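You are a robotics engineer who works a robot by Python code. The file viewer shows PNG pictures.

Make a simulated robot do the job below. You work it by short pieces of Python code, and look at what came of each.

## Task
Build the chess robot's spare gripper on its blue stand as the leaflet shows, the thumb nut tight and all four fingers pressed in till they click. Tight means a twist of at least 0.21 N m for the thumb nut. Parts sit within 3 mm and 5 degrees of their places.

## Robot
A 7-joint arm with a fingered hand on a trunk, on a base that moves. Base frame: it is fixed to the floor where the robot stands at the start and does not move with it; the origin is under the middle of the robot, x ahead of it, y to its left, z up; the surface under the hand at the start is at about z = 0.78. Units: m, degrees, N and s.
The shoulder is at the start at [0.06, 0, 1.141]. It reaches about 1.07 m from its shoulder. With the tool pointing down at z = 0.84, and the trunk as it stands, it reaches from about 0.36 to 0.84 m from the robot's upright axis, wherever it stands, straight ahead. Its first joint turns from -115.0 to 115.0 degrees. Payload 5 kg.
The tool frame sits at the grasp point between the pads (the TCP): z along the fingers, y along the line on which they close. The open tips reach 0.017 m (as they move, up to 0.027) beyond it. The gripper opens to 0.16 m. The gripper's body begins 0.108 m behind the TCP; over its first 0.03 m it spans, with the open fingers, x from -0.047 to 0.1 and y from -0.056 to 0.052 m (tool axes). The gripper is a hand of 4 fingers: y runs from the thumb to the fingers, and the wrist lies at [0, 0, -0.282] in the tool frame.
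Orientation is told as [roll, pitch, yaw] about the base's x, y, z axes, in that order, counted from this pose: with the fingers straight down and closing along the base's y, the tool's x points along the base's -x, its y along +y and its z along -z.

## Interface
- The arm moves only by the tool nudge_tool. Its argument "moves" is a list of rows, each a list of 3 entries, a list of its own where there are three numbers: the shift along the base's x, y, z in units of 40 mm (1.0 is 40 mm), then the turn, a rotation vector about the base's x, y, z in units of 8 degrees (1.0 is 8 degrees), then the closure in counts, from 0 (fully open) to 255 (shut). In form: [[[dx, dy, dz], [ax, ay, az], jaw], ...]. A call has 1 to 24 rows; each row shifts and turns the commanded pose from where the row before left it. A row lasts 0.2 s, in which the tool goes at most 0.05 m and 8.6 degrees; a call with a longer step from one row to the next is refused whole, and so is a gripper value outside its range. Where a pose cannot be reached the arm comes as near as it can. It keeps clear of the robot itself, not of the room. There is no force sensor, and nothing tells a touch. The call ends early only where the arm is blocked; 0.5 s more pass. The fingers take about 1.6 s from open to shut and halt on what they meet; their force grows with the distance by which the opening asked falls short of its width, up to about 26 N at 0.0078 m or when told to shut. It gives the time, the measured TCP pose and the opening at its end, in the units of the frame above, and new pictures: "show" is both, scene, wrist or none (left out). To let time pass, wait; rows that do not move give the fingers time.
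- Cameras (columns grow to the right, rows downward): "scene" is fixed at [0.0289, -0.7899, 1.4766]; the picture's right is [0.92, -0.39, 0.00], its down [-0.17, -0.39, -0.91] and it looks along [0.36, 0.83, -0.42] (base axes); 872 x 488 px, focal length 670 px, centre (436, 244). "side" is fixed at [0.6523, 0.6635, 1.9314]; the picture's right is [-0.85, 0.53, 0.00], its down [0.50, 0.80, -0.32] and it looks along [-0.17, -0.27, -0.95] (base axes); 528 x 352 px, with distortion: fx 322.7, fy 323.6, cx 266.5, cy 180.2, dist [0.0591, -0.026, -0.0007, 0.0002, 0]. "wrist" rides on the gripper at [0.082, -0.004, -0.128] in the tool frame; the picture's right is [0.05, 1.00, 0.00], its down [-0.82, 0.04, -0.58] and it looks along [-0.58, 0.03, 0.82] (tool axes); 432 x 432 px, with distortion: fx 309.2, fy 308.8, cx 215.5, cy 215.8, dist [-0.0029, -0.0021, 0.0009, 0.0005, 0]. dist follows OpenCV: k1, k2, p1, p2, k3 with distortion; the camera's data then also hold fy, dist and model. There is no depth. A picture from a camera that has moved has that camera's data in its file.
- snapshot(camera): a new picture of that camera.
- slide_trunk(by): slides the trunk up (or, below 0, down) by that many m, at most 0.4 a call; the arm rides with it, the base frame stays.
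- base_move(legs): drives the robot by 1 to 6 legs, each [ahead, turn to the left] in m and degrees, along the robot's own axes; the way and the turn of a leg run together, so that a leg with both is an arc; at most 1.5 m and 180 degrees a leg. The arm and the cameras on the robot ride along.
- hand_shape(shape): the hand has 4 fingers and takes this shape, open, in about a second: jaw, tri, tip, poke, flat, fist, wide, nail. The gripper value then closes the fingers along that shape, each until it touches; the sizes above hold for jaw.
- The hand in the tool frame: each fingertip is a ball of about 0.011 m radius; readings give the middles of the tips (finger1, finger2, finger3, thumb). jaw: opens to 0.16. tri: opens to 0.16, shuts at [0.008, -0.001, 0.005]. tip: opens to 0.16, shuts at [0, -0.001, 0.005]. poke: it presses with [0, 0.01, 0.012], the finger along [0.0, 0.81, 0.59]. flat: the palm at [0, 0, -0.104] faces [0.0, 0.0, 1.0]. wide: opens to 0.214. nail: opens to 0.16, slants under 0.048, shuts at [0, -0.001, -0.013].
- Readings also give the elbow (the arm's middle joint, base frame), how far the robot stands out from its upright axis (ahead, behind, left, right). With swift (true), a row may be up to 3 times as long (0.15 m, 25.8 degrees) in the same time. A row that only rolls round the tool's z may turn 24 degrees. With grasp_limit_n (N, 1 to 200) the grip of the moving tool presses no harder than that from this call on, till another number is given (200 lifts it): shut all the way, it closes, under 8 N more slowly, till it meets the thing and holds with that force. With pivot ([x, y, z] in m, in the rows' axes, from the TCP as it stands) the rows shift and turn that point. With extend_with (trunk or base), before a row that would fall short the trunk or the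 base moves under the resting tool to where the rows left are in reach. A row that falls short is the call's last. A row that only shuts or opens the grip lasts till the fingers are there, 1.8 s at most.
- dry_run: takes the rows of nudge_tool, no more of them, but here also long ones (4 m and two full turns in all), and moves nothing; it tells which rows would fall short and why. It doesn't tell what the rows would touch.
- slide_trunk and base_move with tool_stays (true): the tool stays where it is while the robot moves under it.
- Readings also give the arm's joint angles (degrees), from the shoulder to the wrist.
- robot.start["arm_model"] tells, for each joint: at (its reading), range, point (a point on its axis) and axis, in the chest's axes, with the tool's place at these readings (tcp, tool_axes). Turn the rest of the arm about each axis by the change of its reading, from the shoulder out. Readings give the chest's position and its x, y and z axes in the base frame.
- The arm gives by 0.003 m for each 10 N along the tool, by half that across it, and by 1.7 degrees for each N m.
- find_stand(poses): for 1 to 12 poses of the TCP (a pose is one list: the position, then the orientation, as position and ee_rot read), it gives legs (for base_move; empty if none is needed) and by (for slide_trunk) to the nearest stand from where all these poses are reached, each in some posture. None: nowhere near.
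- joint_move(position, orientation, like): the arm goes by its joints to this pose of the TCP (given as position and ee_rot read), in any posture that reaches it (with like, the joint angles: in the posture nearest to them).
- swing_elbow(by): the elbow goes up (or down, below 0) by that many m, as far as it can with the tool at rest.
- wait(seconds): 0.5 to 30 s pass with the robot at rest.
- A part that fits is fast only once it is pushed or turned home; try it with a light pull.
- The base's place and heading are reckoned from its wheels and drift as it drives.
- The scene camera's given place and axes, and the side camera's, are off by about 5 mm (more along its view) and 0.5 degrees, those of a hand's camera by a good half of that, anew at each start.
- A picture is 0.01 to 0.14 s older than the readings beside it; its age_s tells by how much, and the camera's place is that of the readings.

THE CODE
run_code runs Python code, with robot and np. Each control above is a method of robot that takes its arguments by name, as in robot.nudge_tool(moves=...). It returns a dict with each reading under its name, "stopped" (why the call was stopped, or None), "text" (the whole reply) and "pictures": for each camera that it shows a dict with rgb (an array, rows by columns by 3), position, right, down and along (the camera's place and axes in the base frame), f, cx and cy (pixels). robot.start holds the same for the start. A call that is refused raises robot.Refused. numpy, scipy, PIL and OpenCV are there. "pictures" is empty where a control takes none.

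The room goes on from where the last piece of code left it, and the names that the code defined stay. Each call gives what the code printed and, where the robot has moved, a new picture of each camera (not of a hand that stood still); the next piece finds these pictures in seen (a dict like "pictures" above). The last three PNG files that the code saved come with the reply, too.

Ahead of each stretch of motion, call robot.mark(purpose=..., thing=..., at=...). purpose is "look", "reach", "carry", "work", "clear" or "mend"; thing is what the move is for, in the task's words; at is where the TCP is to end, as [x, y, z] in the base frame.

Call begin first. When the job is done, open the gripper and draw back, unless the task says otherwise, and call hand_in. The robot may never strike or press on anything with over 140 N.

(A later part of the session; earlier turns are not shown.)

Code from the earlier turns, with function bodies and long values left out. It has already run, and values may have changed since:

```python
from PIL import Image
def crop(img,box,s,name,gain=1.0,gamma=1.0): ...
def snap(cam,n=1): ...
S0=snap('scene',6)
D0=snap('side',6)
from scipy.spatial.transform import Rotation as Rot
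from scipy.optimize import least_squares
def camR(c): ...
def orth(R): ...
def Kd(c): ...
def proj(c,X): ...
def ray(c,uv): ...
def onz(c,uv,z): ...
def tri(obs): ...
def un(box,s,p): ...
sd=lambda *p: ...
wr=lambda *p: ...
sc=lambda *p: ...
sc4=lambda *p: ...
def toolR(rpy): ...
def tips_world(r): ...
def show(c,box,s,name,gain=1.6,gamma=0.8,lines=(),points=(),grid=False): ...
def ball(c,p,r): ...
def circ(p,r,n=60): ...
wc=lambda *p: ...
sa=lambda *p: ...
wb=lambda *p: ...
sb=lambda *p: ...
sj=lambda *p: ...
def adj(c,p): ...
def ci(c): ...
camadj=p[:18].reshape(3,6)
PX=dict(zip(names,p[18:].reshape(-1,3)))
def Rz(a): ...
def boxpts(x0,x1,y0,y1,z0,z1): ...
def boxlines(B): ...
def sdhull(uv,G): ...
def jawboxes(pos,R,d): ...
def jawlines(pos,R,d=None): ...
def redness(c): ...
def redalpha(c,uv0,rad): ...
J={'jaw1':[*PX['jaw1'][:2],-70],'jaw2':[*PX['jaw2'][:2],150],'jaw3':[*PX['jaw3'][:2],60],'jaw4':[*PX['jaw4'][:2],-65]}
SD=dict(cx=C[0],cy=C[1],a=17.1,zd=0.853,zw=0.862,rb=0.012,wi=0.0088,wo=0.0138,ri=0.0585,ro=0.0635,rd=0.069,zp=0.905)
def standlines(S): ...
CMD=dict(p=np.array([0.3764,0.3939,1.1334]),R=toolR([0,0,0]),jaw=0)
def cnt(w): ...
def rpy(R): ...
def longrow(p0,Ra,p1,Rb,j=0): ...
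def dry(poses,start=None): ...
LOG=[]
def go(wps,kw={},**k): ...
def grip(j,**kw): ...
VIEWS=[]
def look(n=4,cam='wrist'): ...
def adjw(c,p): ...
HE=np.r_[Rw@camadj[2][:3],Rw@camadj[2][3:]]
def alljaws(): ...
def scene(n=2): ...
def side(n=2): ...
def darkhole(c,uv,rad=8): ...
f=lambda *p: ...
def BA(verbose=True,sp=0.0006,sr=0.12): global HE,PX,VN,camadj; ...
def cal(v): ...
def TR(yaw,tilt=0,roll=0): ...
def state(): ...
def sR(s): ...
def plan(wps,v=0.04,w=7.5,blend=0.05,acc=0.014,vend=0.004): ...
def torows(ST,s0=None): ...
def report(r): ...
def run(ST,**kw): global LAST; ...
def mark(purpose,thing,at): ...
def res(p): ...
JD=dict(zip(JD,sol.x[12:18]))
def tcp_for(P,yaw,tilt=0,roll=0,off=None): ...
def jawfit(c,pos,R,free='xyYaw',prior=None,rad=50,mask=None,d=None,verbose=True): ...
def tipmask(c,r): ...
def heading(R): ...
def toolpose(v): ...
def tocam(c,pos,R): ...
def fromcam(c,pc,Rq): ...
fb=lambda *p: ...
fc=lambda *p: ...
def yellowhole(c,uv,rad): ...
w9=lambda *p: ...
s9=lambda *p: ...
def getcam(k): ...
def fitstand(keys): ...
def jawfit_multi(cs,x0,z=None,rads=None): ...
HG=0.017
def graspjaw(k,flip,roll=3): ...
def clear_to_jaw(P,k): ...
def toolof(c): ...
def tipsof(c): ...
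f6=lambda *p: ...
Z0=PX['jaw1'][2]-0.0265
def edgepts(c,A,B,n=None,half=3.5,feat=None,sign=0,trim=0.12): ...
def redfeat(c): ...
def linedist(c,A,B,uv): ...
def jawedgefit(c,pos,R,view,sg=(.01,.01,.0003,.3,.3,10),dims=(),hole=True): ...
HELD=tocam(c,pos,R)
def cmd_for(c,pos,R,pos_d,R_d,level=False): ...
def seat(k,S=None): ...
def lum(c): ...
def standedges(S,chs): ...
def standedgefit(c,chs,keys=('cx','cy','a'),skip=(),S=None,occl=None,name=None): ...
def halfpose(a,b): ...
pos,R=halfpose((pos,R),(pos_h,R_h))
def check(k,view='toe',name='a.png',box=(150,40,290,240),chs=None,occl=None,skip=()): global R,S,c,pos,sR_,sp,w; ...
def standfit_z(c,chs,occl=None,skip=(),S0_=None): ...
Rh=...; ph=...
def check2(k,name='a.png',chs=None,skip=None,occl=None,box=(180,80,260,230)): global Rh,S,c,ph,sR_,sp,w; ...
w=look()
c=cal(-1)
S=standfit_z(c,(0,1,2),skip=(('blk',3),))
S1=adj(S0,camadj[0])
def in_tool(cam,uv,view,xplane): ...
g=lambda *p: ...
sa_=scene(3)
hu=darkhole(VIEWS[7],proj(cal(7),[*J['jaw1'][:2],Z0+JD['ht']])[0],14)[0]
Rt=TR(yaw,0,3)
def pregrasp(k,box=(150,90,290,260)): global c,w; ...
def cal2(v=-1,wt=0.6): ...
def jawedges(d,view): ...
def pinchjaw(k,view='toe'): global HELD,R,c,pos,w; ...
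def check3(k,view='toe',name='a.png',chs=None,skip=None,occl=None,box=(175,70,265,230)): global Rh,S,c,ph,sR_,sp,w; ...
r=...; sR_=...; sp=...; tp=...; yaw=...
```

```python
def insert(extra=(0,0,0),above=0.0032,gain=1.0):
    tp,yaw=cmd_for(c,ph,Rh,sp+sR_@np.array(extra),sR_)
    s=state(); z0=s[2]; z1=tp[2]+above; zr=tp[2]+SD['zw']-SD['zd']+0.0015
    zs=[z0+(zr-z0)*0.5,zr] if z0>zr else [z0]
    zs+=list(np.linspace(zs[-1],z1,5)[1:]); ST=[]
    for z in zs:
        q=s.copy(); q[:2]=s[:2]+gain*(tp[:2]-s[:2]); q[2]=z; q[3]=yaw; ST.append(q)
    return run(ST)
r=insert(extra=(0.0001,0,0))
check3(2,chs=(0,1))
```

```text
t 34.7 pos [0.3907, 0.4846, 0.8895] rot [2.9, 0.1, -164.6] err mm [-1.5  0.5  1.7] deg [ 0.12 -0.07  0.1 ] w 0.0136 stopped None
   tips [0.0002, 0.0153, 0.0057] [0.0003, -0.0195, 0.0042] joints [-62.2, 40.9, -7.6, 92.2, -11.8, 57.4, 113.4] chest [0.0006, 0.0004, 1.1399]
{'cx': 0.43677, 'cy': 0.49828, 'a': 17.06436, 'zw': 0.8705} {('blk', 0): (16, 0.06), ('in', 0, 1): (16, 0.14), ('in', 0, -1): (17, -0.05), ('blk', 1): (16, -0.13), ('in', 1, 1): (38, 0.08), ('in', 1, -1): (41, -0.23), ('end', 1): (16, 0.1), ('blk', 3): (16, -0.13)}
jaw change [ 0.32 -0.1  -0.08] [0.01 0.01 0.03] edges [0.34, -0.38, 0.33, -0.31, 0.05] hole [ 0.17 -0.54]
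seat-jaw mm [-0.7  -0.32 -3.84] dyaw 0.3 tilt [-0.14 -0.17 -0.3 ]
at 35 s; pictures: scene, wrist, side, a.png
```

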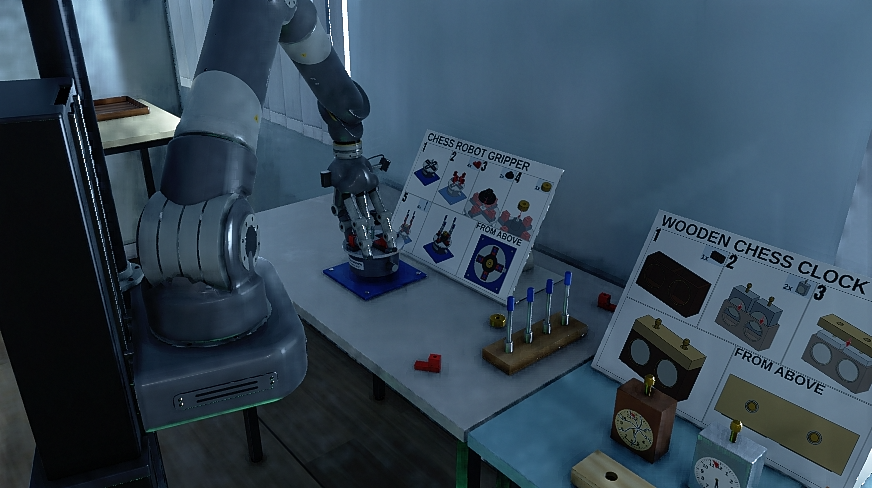

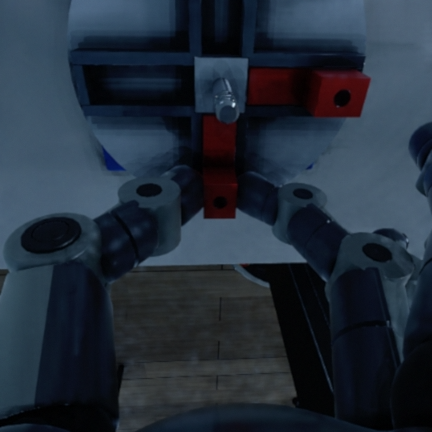

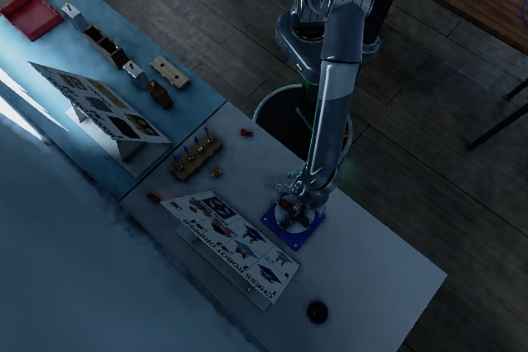

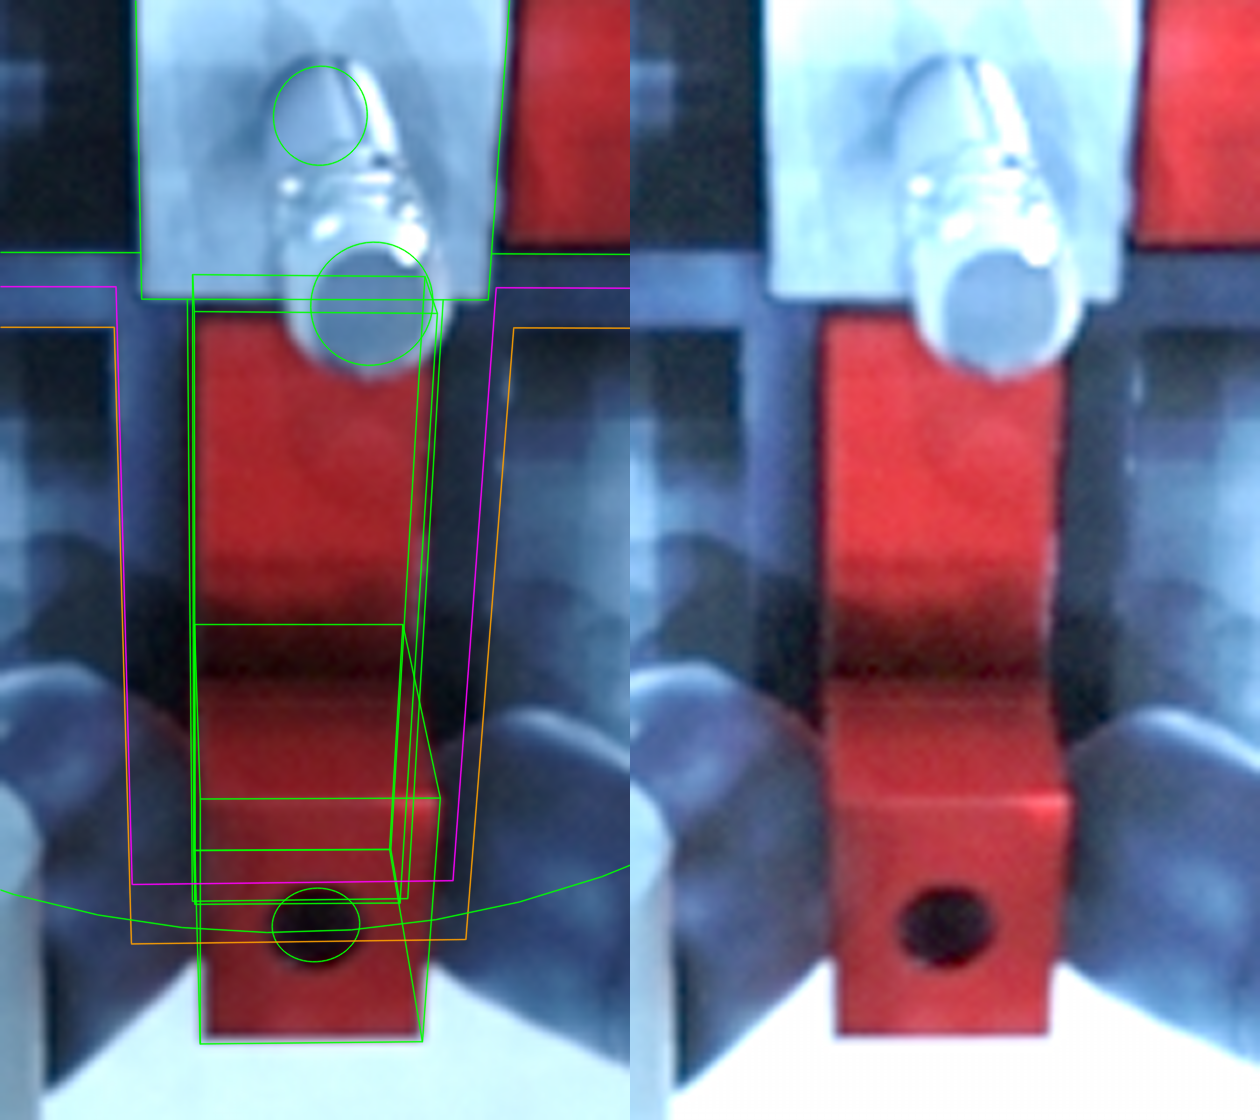

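```python
def release_check(k,chs):
    global w,c,S,sp,sR_
    mark('clear','red jaw in its channel',CMD['p']+[0,0,0.05])
    r=grip(cnt(0.030))
    w=look(); c=cal2(); S=standfit_z(c,chs,skip=(('blk',k),)); sp,sR_=seat(k,S)
    show(c,(170,80,270,230),6,'b.png',2.6,0.7,lines=jawlines(sp,sR_)+standlines(S))
    hp=proj(c,sp+[0,0,JD['ht']])[0]; d=darkhole(c,hp,10)[0]-hp; print('hole vs seat px',d); return d
d=release_check(2,(0,1))
if np.abs(d).max()<2.5:
    tp,yaw=graspjaw('jaw2',-180,3)
    mark('reach','third red jaw',tp)
    r=go([dict(dp=[0,0,0.065],blend=0.025),dict(p=tp+[0,0.01,0.12],yaw=yaw,roll=3),dict(p=tp,jaw=cnt(0.028))],blend=0.05,acc=0.012,vend=0.002,w=8.2)
    pregrasp('jaw2')
```

```text
t 36.2 pos [0.3906, 0.4844, 0.8898] rot [2.9, 0.2, -164.6] err mm [-1.6  0.3  2. ] deg [ 0.15 -0.17  0.1 ] w 0.0303 stopped None
   tips [-0.0002, 0.0245, 0.0063] [0.0004, -0.0269, 0.0036] joints [-62.2, 40.9, -7.6, 92.2, -11.8, 57.4, 113.4] chest [0.0006, 0.0003, 1.1399]
{'cx': 0.43673, 'cy': 0.49826, 'a': 16.9649, 'zw': 0.87009} {('blk', 0): (16, 0.05), ('in', 0, 1): (16, 0.2), ('in', 0, -1): (17, -0.07), ('blk', 1): (16, -0.06), ('in', 1, 1): (38, 0.2), ('in', 1, -1): (41, -0.49), ('end', 1): (16, 0.2), ('blk', 3): (16, -0.02)}
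hole vs seat px [-0.8468  0.7658]
23 rows
t 41.2 pos [0.4165, 0.1137, 0.8054] rot [3.1, -0.1, -37.6] err mm [-1.3 -0.1  1.3] deg [ 0.02 -0.14 -0.17] w 0.0304 stopped None
   tips [-0.0002, 0.0245, 0.0063] [0.0004, -0.0269, 0.0036] joints [-10.0, 30.1, 6.8, 135.8, -11.2, 13.8, -32.4] chest [0.0006, 0.0001, 1.1399]
hole px (array([216.1891, 205.5099]), np.float64(6.073530704569155)) (centred: about 219, 203)
at 41 s; pictures: scene, wrist, side, b.png, a.png
```

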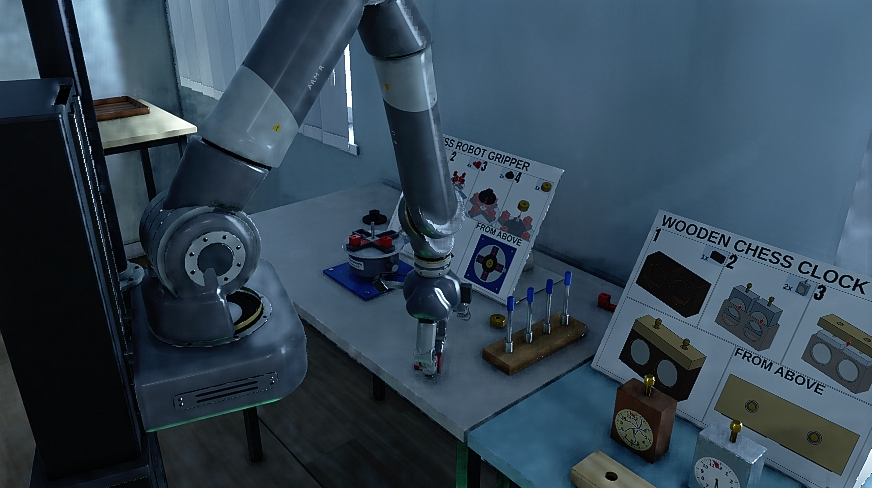

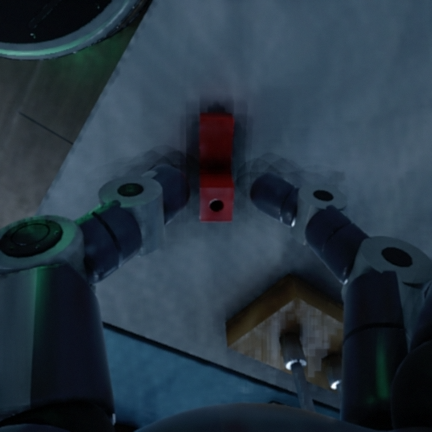

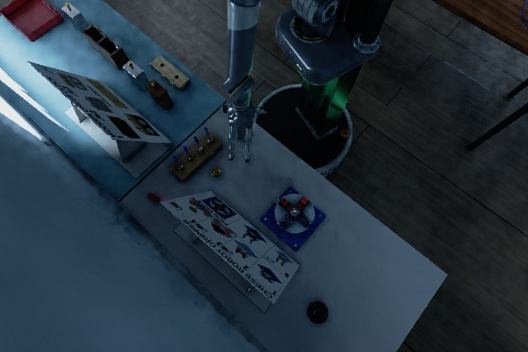

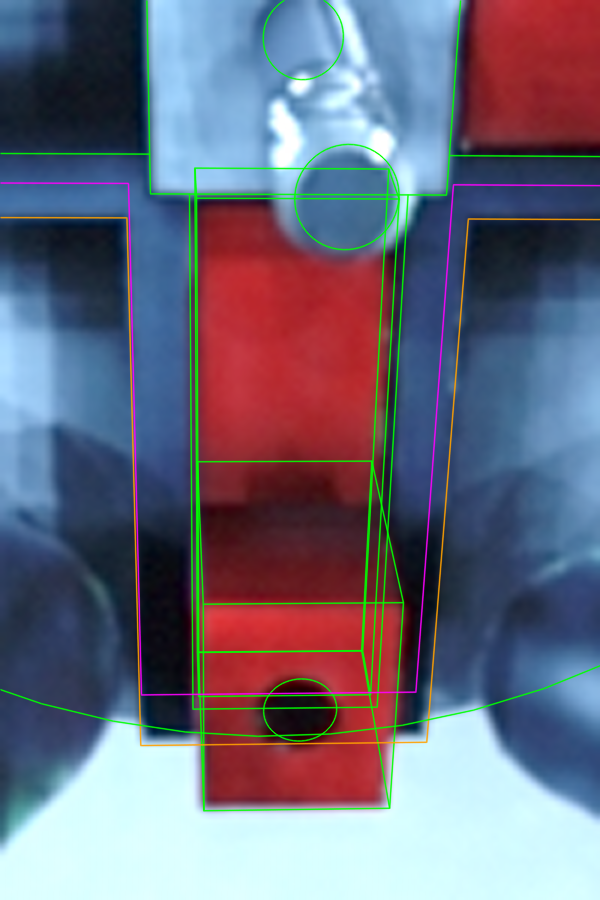

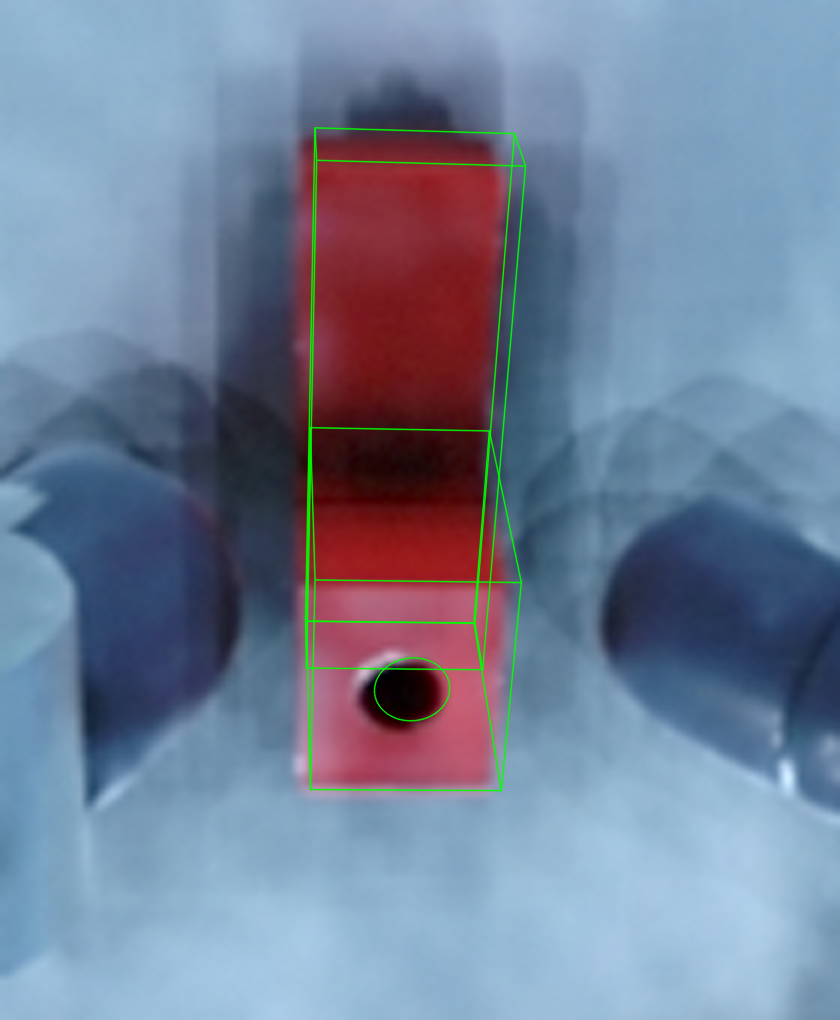

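```python
r=pinchjaw('jaw2')
if 0.010<r['width']<0.018:
    sp,sR_=seat(0); tp,yaw=cmd_for(c,pos,R,sp,sR_); print(tp,yaw)
    mark('carry','red jaw into the far channel',tp+[0,0,0.004])
    hov=SD['zw']-SD['zd']+0.005
    r=go([dict(p=[CMD['p'][0],CMD['p'][1]+0.02,0.925],blend=0.06),dict(p=[tp[0],tp[1],0.945],yaw=yaw,blend=0.025),dict(p=tp+[0,0,hov])],v=0.036,acc=0.007,vend=0.002)
    check3(0,chs=(1,))
```

```text
t 42.7 pos [0.4166, 0.1136, 0.8057] rot [3.1, -0.2, -37.6] err mm [-1.2 -0.2  1.6] deg [-0.04 -0.22 -0.17] w 0.0132 stopped None
   tips [0.0001, 0.0158, 0.0062] [-0.0009, -0.0194, 0.0038] joints [-10.0, 30.0, 6.7, 135.8, -11.2, 13.7, -32.4] chest [0.0006, 0.0001, 1.1399]
jaw change [0.33 0.14 0.01] [ 0.07 -0.01  1.96] edges [-0.12, -0.06, -0.03, 0.08, 0.04] hole [-0.24 -0.54]
[0.4188 0.1121 0.7821] 144.53528067990808
[0.4807 0.5123 0.8834] 15.038861079329934
20 rows
t 47.2 pos [0.4799, 0.5128, 0.8989] rot [3.1, -0.1, 15.0] err mm [-0.8  0.5  1.4] deg [ 0.12 -0.07 -0.04] w 0.0125 stopped None
   tips [0.0001, 0.0158, 0.0062] [-0.0009, -0.0194, 0.0038] joints [-35.1, 49.4, 23.0, 78.3, -35.5, 63.4, -61.2] chest [0.0005, 0.0003, 1.1399]
{'cx': 0.43738, 'cy': 0.49935, 'a': 16.99304, 'zw': 0.87008} {('blk', 1): (15, -0.18), ('in', 1, 1): (36, 0.05), ('in', 1, -1): (34, -0.03), ('end', 1): (15, 0.08), ('blk', 2): (15, -0.05), ('blk', 3): (15, -0.02)}
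jaw change [ 0.08 -0.08 -0.06] [-0.    0.01 -0.65] edges [0.44, -0.46, 0.22, -0.31, 0.07] hole [-0.15 -0.2 ]
seat-jaw mm [ -0.84  -0.16 -14.34] dyaw 0.1 tilt [ 0.07 -0.05 -0.1 ]
at 47 s; pictures: scene, wrist, side, c.png, a.png
```

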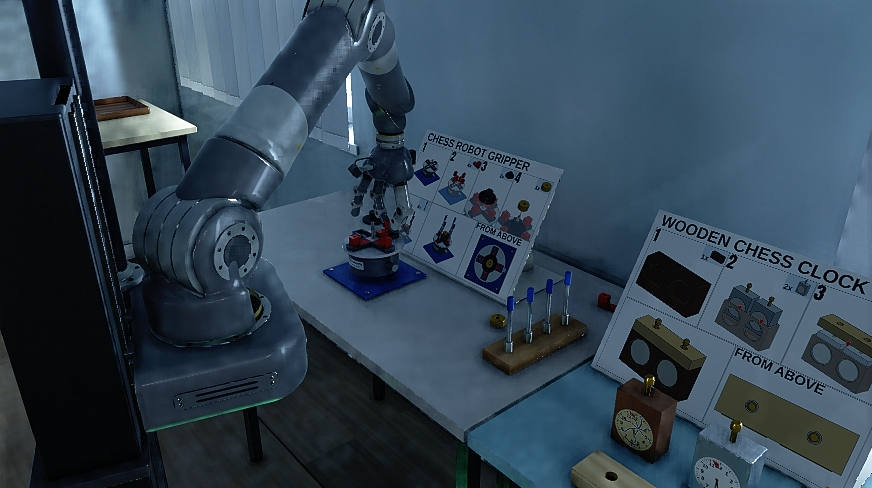

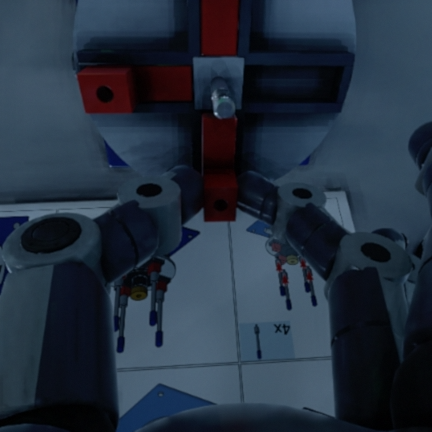

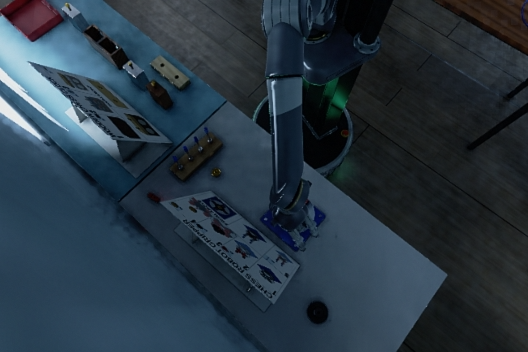

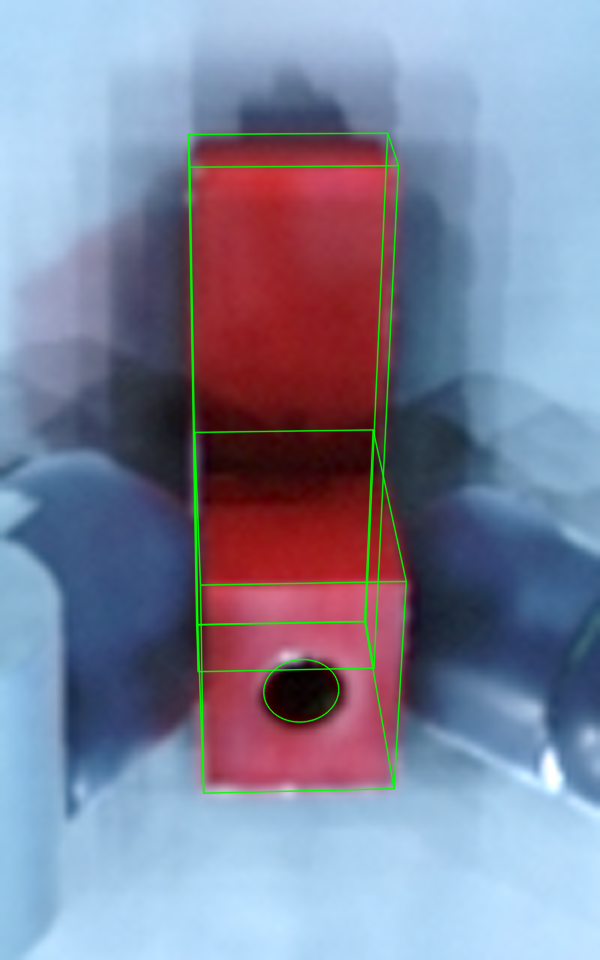

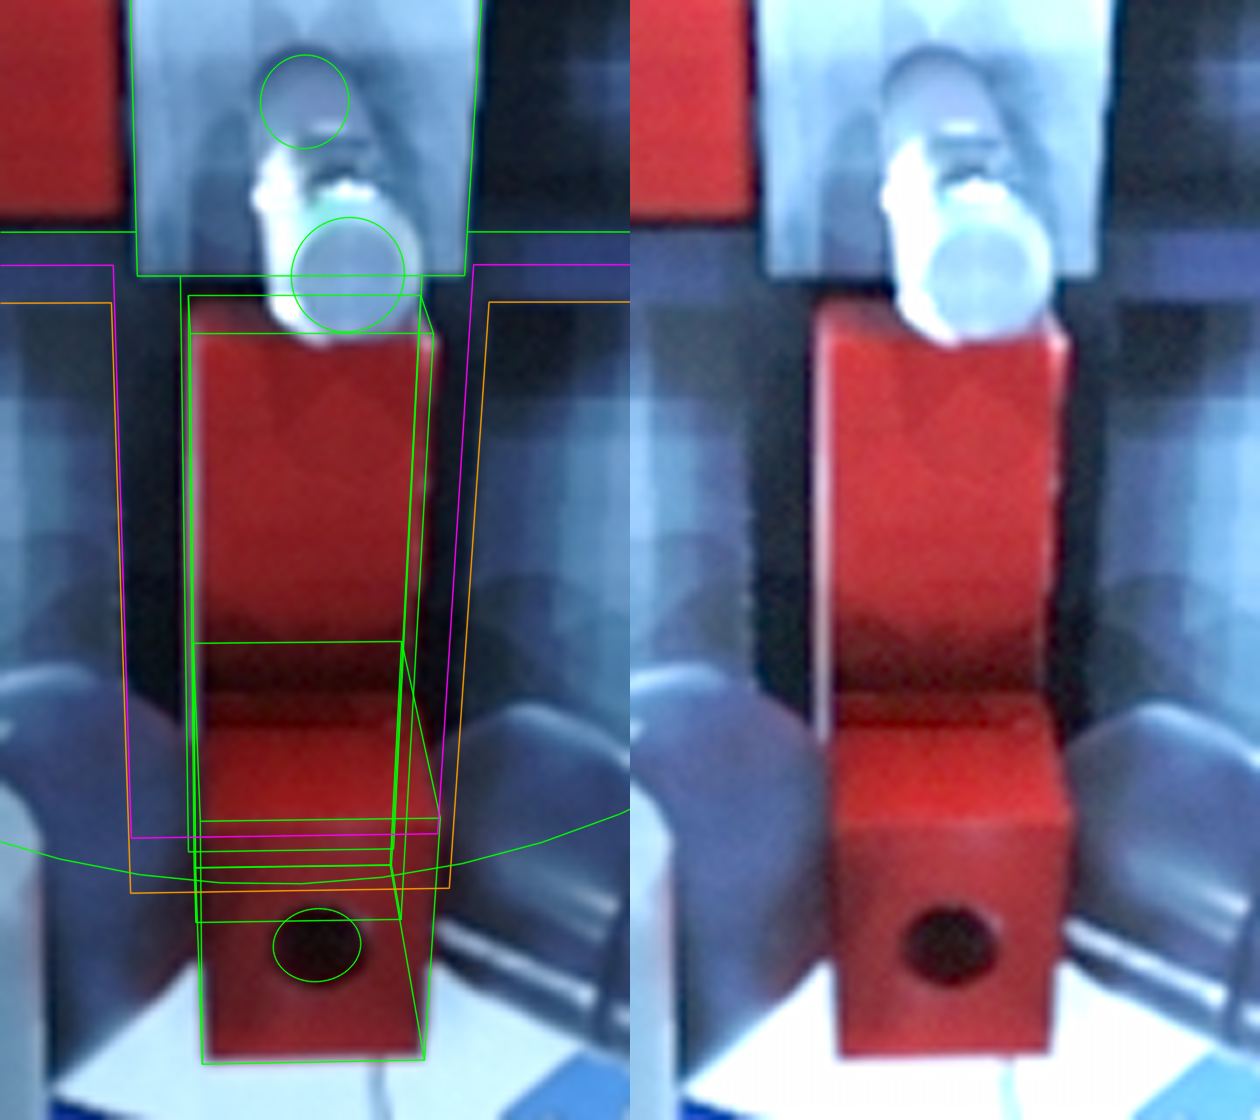

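```python
im1=show(w,(105,235,200,365),6,None,2.6,0.7); im2=show(w,(230,235,325,365),6,None,2.6,0.7)
Image.fromarray(np.hstack([im1,im2])[::-1,::-1]).save('b.png')
r=insert(extra=(0.0002,0,0),gain=0.8)
check3(0,chs=(1,))
```

```text
t 48.9 pos [0.4811, 0.5141, 0.8869] rot [3.1, -0.1, 15.0] err mm [-0.   1.6  0.6] deg [ 0.12 -0.07 -0.14] w 0.0124 stopped None
   tips [0.0001, 0.0158, 0.0062] [-0.0009, -0.0194, 0.0038] joints [-35.3, 50.4, 22.8, 78.1, -35.5, 62.4, -60.8] chest [0.0005, 0.0002, 1.1399]
{'cx': 0.43723, 'cy': 0.49826, 'a': 16.96549, 'zw': 0.87069} {('blk', 1): (16, -0.1), ('in', 1, 1): (39, 0.02), ('in', 1, -1): (36, 0.01), ('end', 1): (16, 0.01), ('blk', 2): (16, 0.08), ('blk', 3): (16, -0.04)}
jaw change [ 0.23 -0.11 -0.04] [ 0.01 -0.    0.23] edges [0.11, -0.16, 0.46, -0.29, 0.08] hole [ 0.3  -0.76]
seat-jaw mm [-0.04  0.54 -2.9 ] dyaw -0.35 tilt [ 0.01 -0.07  0.35]
at 49 s; pictures: scene, wrist, side, b.png, a.png
```

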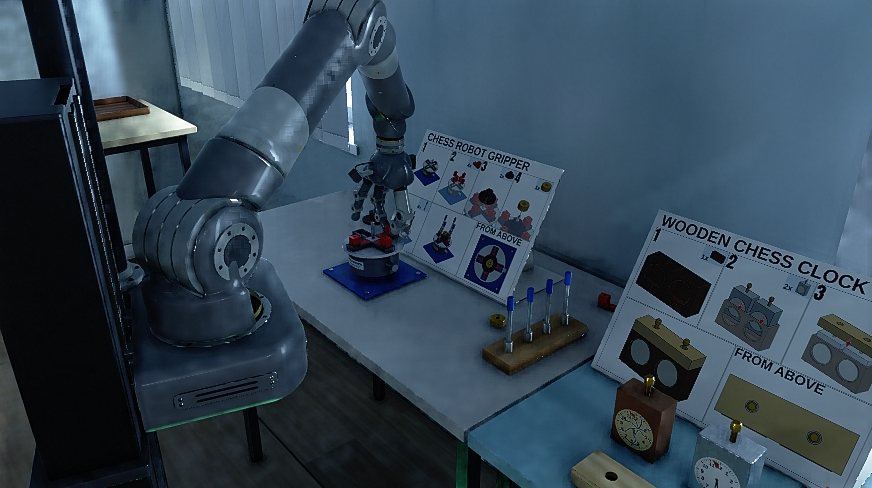

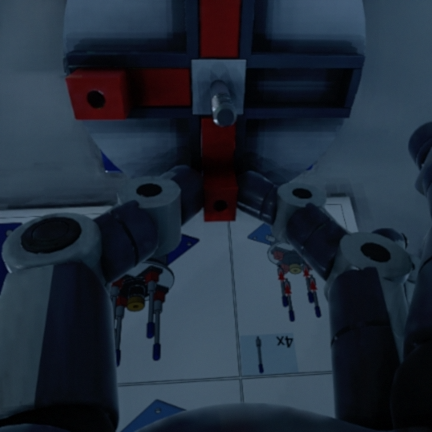

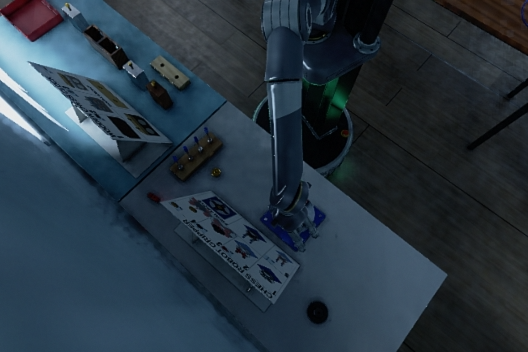

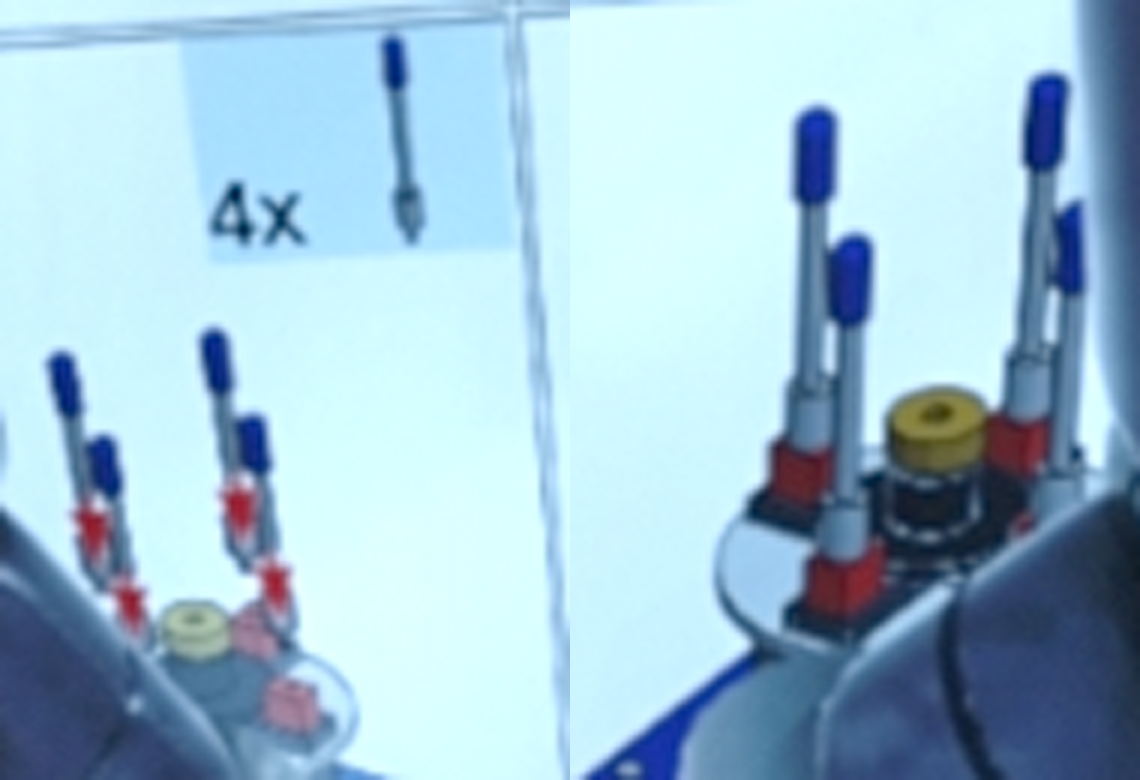

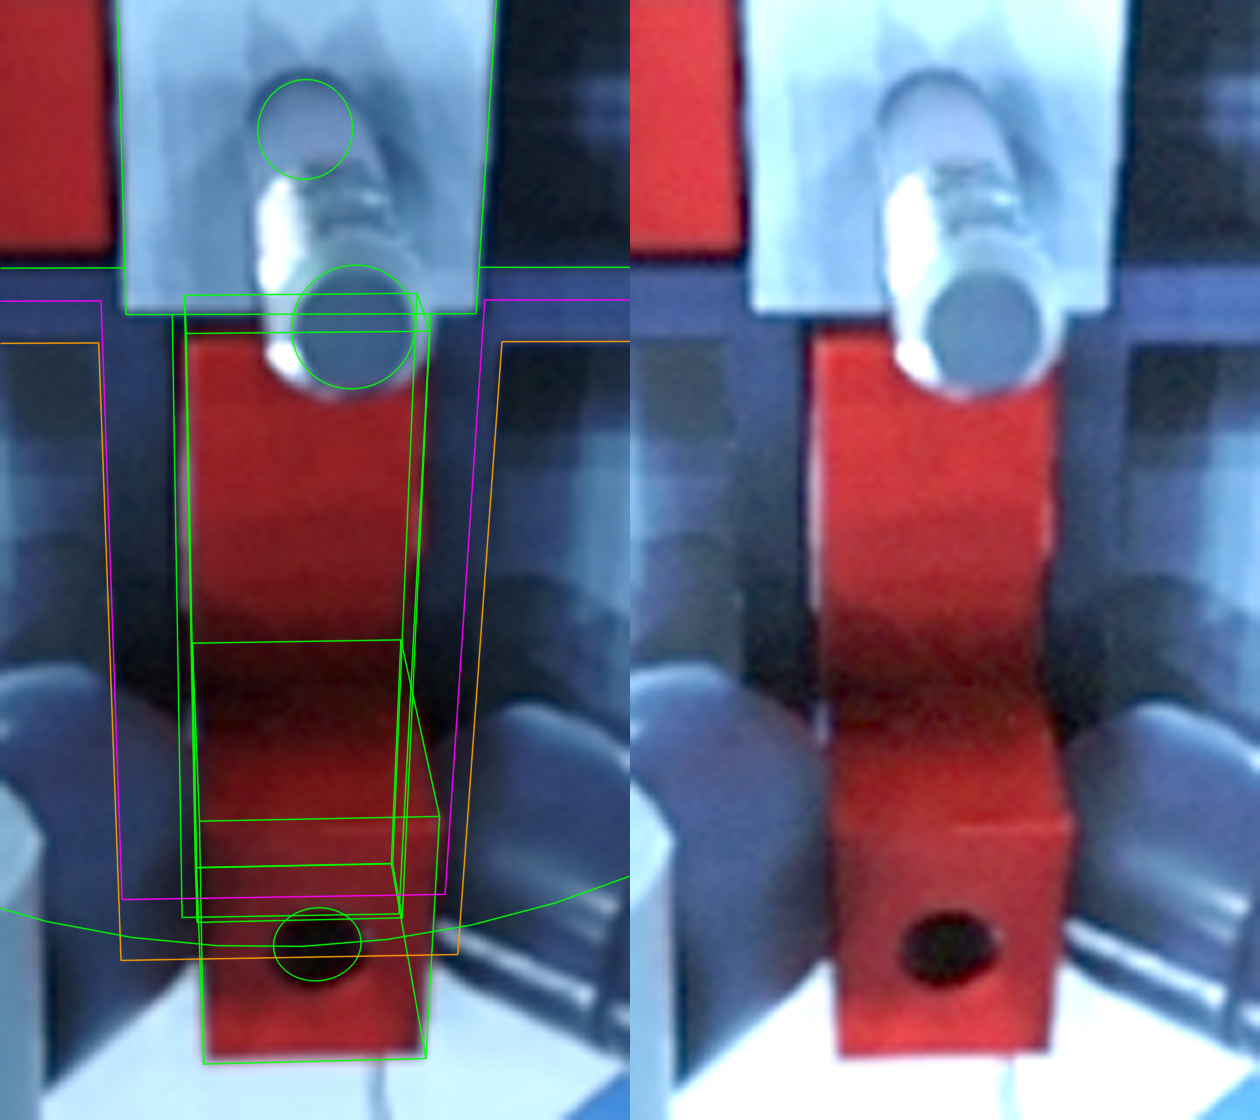

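```python
d=release_check(0,(1,))
for cm,r in LOG: print(r['clock'],round(cm['jaw']),r['width'],r['fingertips'][0],r['fingertips'][2])
S1=adj(S0,camadj[0]); D1=adj(D0,camadj[1])
show(S1,(500,200,700,380),6,'a.png',2.2,0.7)
show(D1,(20,50,240,270),5,'c.png',2.4,0.7)
```

```text
t 50.4 pos [0.4812, 0.5144, 0.8865] rot [3.2, -0.1, 15.0] err mm [0.1 1.9 0.2] deg [ 0.22 -0.04 -0.14] w 0.0297 stopped None
   tips [0.0, 0.025, 0.0065] [0.0001, -0.0288, 0.0033] joints [-35.3, 50.4, 22.8, 78.2, -35.5, 62.3, -60.7] chest [0.0006, 0.0003, 1.1399]
{'cx': 0.43726, 'cy': 0.49816, 'a': 17.05604, 'zw': 0.87076} {('blk', 1): (16, -0.11), ('in', 1, 1): (39, 0.05), ('in', 1, -1): (36, -0.16), ('end', 1): (16, 0.01), ('blk', 2): (16, -0.02), ('blk', 3): (16, -0.02)}
hole vs seat px [0.1021 1.4463]
4.0 183 0.0474 [0.0293, 0.1209, -0.0123] [-0.0297, 0.1215, -0.0123]
5.7 204 0.0308 [0.0299, 0.1244, -0.0138] [-0.0295, 0.1241, -0.0139]
7.4 255 0.0115 [0.0298, 0.109, -0.0034] [-0.0295, 0.1099, -0.0031]
10.7 255 0.0 [0.03, 0.0998, 0.0029] [-0.0303, 0.099, 0.0028]
14.2 204 0.0311 [0.0302, 0.1239, -0.0134] [-0.03, 0.1236, -0.0156]
15.5 255 0.0122 [0.0304, 0.1187, -0.0109] [-0.0298, 0.1215, -0.013]
16.9 255 0.0126 [0.0308, 0.0984, 0.0029] [-0.0295, 0.0954, 0.0041]
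19.8 255 0.0126 [0.0303, 0.0985, 0.004] [-0.0295, 0.0954, 0.0041]
20.8 255 0.0126 [0.0303, 0.0985, 0.004] [-0.0295, 0.0954, 0.0041]
22.1 255 0.0126 [0.0303, 0.0985, 0.004] [-0.0295, 0.0954, 0.0041]
23.8 204 0.0315 [0.0303, 0.1197, -0.011] [-0.0301, 0.1255, -0.0149]
28.3 210 0.0297 [0.0298, 0.1248, -0.0155] [-0.0301, 0.1255, -0.0149]
30.0 255 0.014 [0.0297, 0.1087, -0.0028] [-0.0298, 0.1093, -0.0023]
33.2 255 0.0136 [0.03, 0.0953, 0.0046] [-0.0299, 0.0943, 0.0055]
34.7 255 0.0136 [0.03, 0.0953, 0.0046] [-0.0299, 0.0943, 0.0055]
36.2 207 0.0303 [0.0297, 0.1245, -0.0152] [-0.03, 0.1251, -0.0136]
41.2 210 0.0304 [0.0302, 0.1222, -0.0133] [-0.0304, 0.1225, -0.0125]
42.7 255 0.0132 [0.0304, 0.111, -0.0031] [-0.0296, 0.1108, -0.0041]
47.2 255 0.0125 [0.0301, 0.0949, 0.0046] [-0.0303, 0.0944, 0.0046]
48.9 255 0.0124 [0.0301, 0.0949, 0.0046] [-0.0303, 0.0944, 0.0046]
50.4 207 0.0297 [0.0294, 0.1211, -0.0113] [-0.0304, 0.1246, -0.0141]
at 50 s; pictures: scene, wrist, side, b.png, a.png, c.png
```

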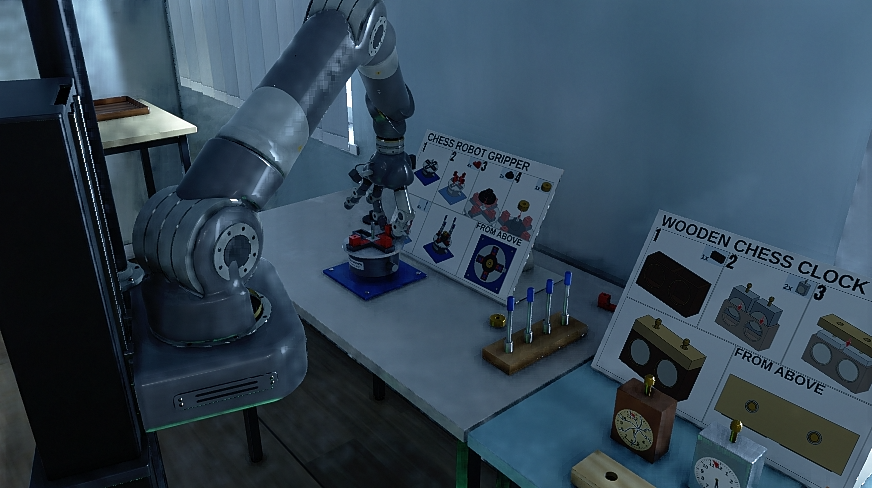

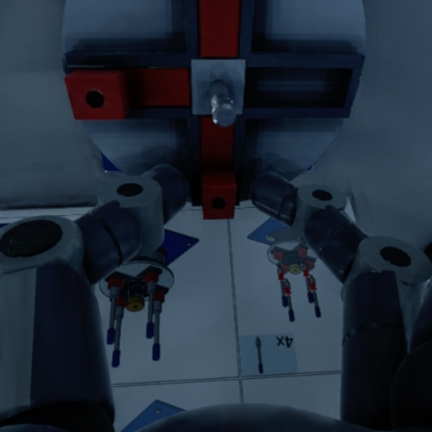

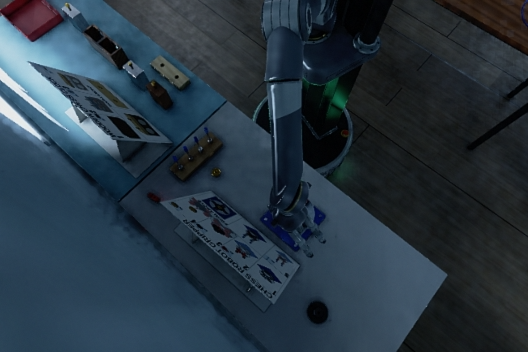

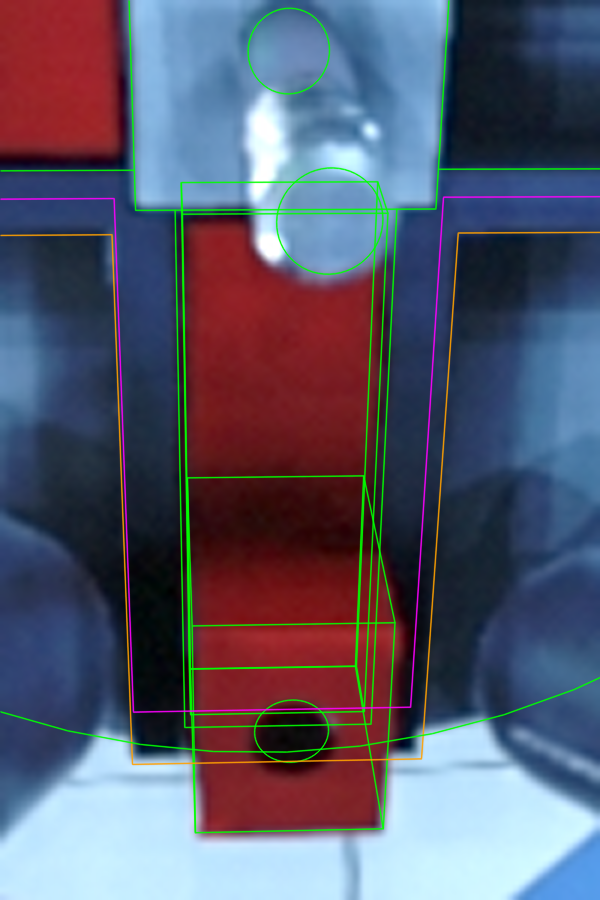

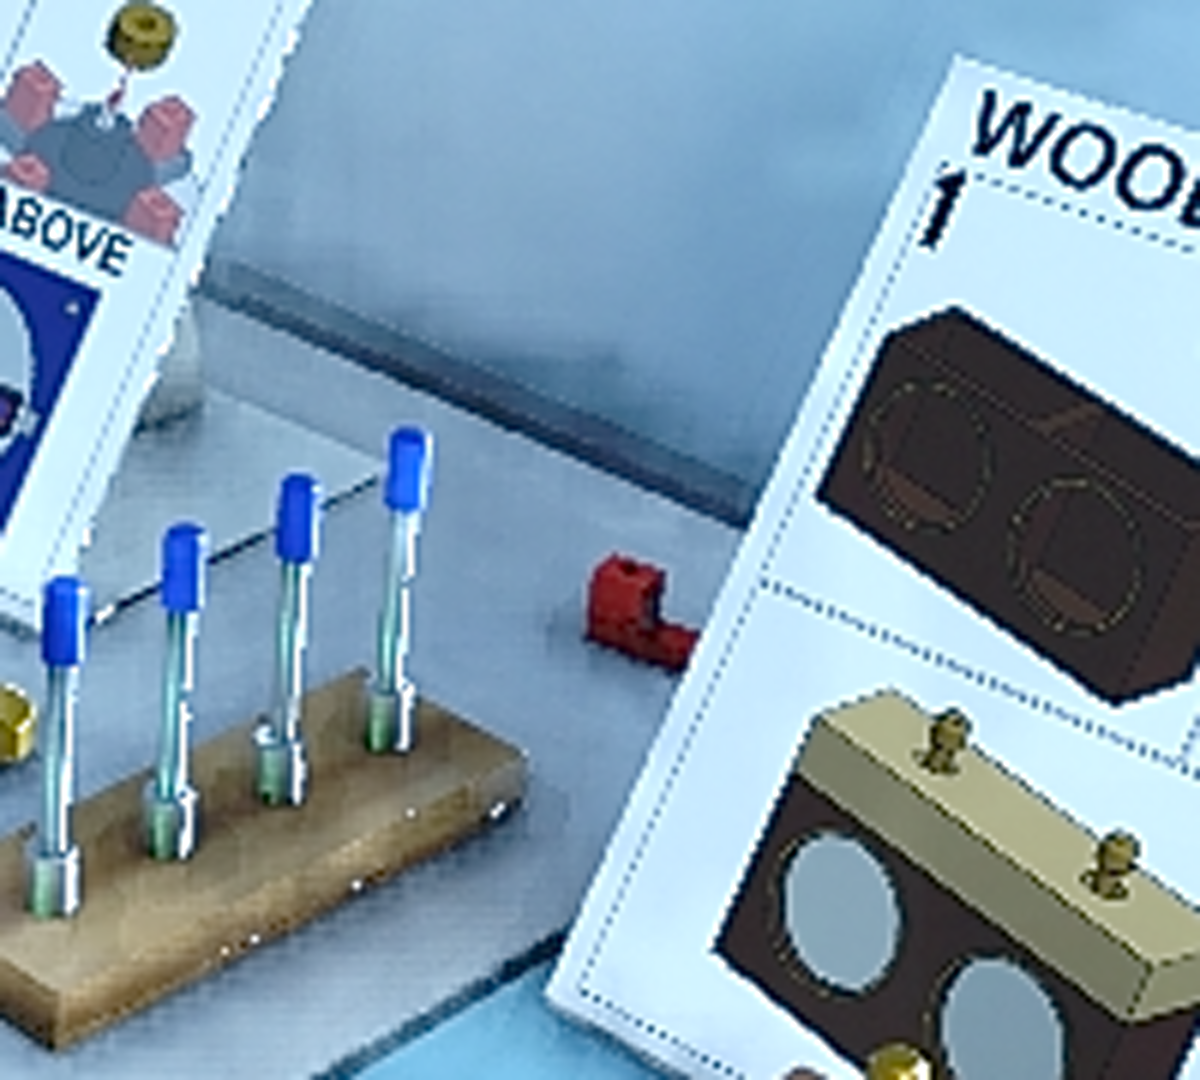

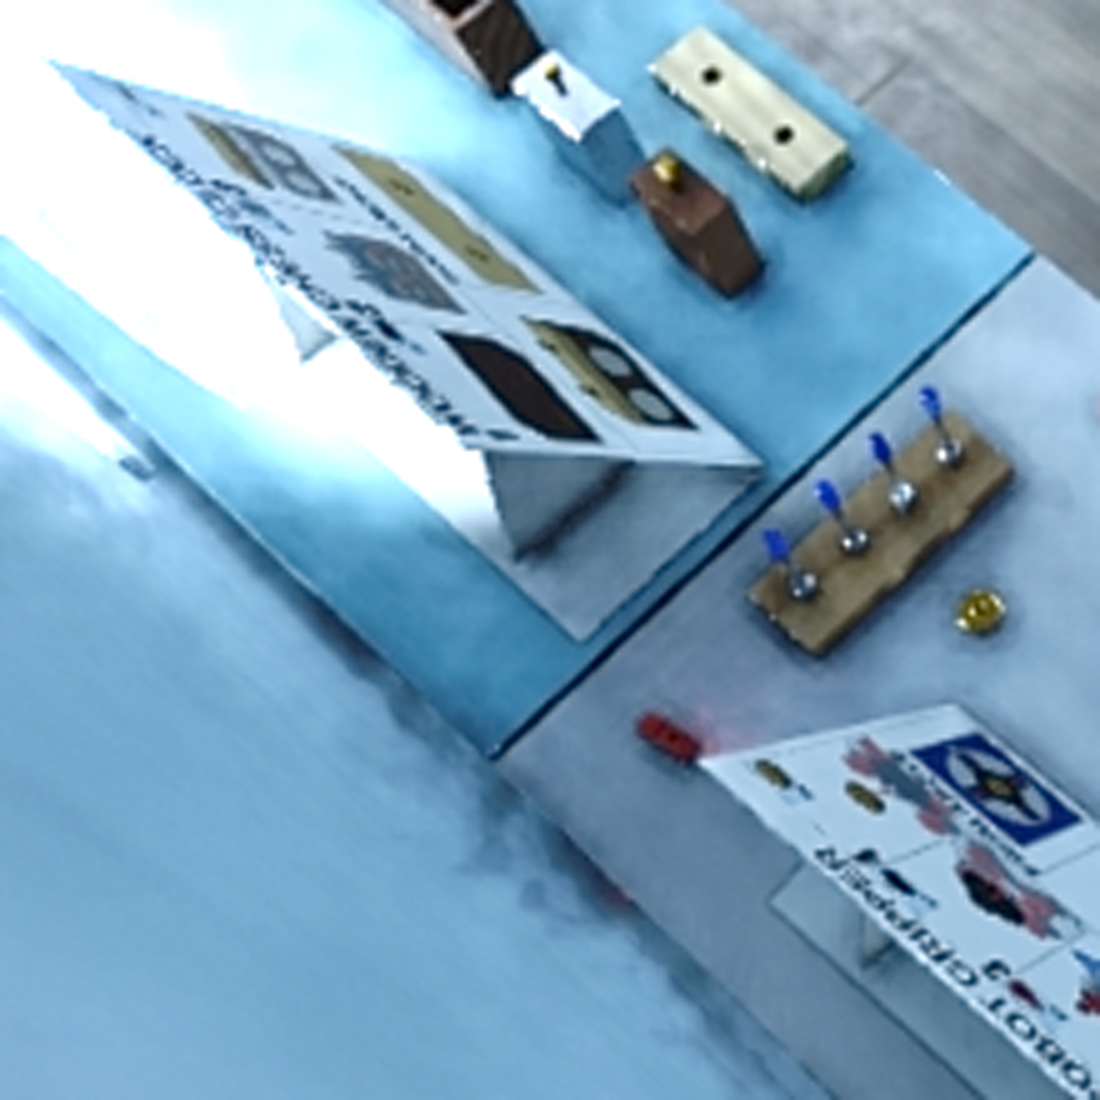

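```python
ga=lambda *p:un((500,200),6,p); gc=lambda *p:un((20,50),5,p)
n_=np.array([0.955,0.297,0]); t_=np.array([-0.297,0.955,0])
X,e=tri([(S1,ga(957,57)),(D1,gc(483,449))]); print('clock leaflet TL',X,e,X@n_,X@t_); CLK=X
X,e=tri([(S1,ga(547,998)),(D1,gc(762,466))]); print('clock leaflet BL',X,e,X@n_,X@t_)
print('table back',onz(S1,[ga(200,288),ga(745,522)],Z0)@n_,'band top',onz(S1,[ga(230,260),ga(760,490)],Z0)@n_)
print('leaflet TR',PX['lfTR']@n_,PX['lfTR']@t_)
# jaw 4 with the clock leaflet masked in the scene picture
data=[]
for cc,rad in ((S1,14),(cal(0),18),(D1,10)):
    G,q=redalpha(cc,proj(cc,PX['jaw4']+[.005,-.008,-.013])[0],rad); wg=np.ones(len(q))
    if cc is S1:
        a,b=ga(700,635),ga(745,530); d=(b-a); wg=(((G-a)@np.array([d[1],-d[0]]))/np.linalg.norm(d)>1.5)*1.0
    data.append((cc,G,np.clip((q+0.05)/0.36,0,1),wg))
def res(x):
    out=[]
    for i,(cc,G,a,wg) in enumerate(data):
        s=np.min([sdhull(proj(cc,B)+x[3+2*i:5+2*i],G) for B in jawboxes(np.array([x[0],x[1],Z0]),Rz(x[2]),JD)],0)
        out.append((1/(1+np.exp(np.clip(s/0.4,-30,30)))-a)*wg)
    return np.r_[np.concatenate(out),x[3:]*0.7]
sol=least_squares(res,np.r_[.824,.179,-60,np.zeros(6)],x_scale=[.001,.001,2]+[.5]*6); print(sol.x); J['jaw4']=sol.x[:3]
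Image.fromarray(np.hstack([show(cc,np.r_[proj(cc,PX['jaw4']-[0,0,.01])[0]-20,proj(cc,PX['jaw4']-[0,0,.01])[0]+20].round(),10,None,2.4,0.7,lines=jawlines(np.array([*J['jaw4'][:2],Z0]),Rz(J['jaw4'][2])))[:390,:390] for cc in (S1,cal(0),D1)])).save('a.png')
for yaw in (-237,-243,-248):
    tp=tcp_for([*J['jaw4'][:2],Z0+HG],yaw,0,5); Rt=TR(yaw,0,5); P=tp+np.array([[.03,.1245,-.0145],[-.03,.1245,-.0145]])@Rt.T
    print(yaw,'idle tips',P.round(3).tolist(),'to rod 4 axis',np.linalg.norm(P[:,:2]-PX['f4'][:2],axis=1),'camera end',tp+Rt@[.115,0,-.13])
print('carriage',tri([(S1,(305,365)),(D1,(325,83))]))
show(D1,(240,0,420,180),5,'b.png',2.4,0.7)
show(S1,(120,230,330,440),5,'c.png',2.4,0.7)
```

```text
clock leaflet TL [0.812  0.0513 1.0423] [array([-2.3,  0.9]), array([-1.5, -0.3])] 0.790717127391342 -0.19222931071172206
clock leaflet BL [0.6746 0.0046 0.7858] [array([ 1.4, -0.3]), array([0.7, 0. ])] 0.6456383836733819 -0.19596853505390235
table back [0.942  0.9415] band top [0.9719 0.9666]
leaflet TR 0.8378590894310547 0.05305432278787173
[  0.8238   0.1771 -59.6641   0.023    0.5218   0.2001  -0.3408  -0.1917   0.1011]
-237 idle tips [[0.736, 0.084, 0.829], [0.703, 0.135, 0.829]] to rod 4 axis [0.0606 0.0141] camera end [0.8946 0.0859 0.9337]
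-243 idle tips [[0.727, 0.094, 0.829], [0.699, 0.147, 0.829]] to rod 4 axis [0.0472 0.0226] camera end [0.8847 0.079  0.9337]
-248 idle tips [[0.72, 0.103, 0.829], [0.697, 0.158, 0.829]] to rod 4 axis [0.0362 0.0328] camera end [0.876  0.0741 0.9337]
carriage (array([0.133 , 0.1232, 0.8811]), [array([-41.2, -10.4]), array([-17.1,   5.4])])
at 50 s; pictures: a.png, b.png, c.png
```

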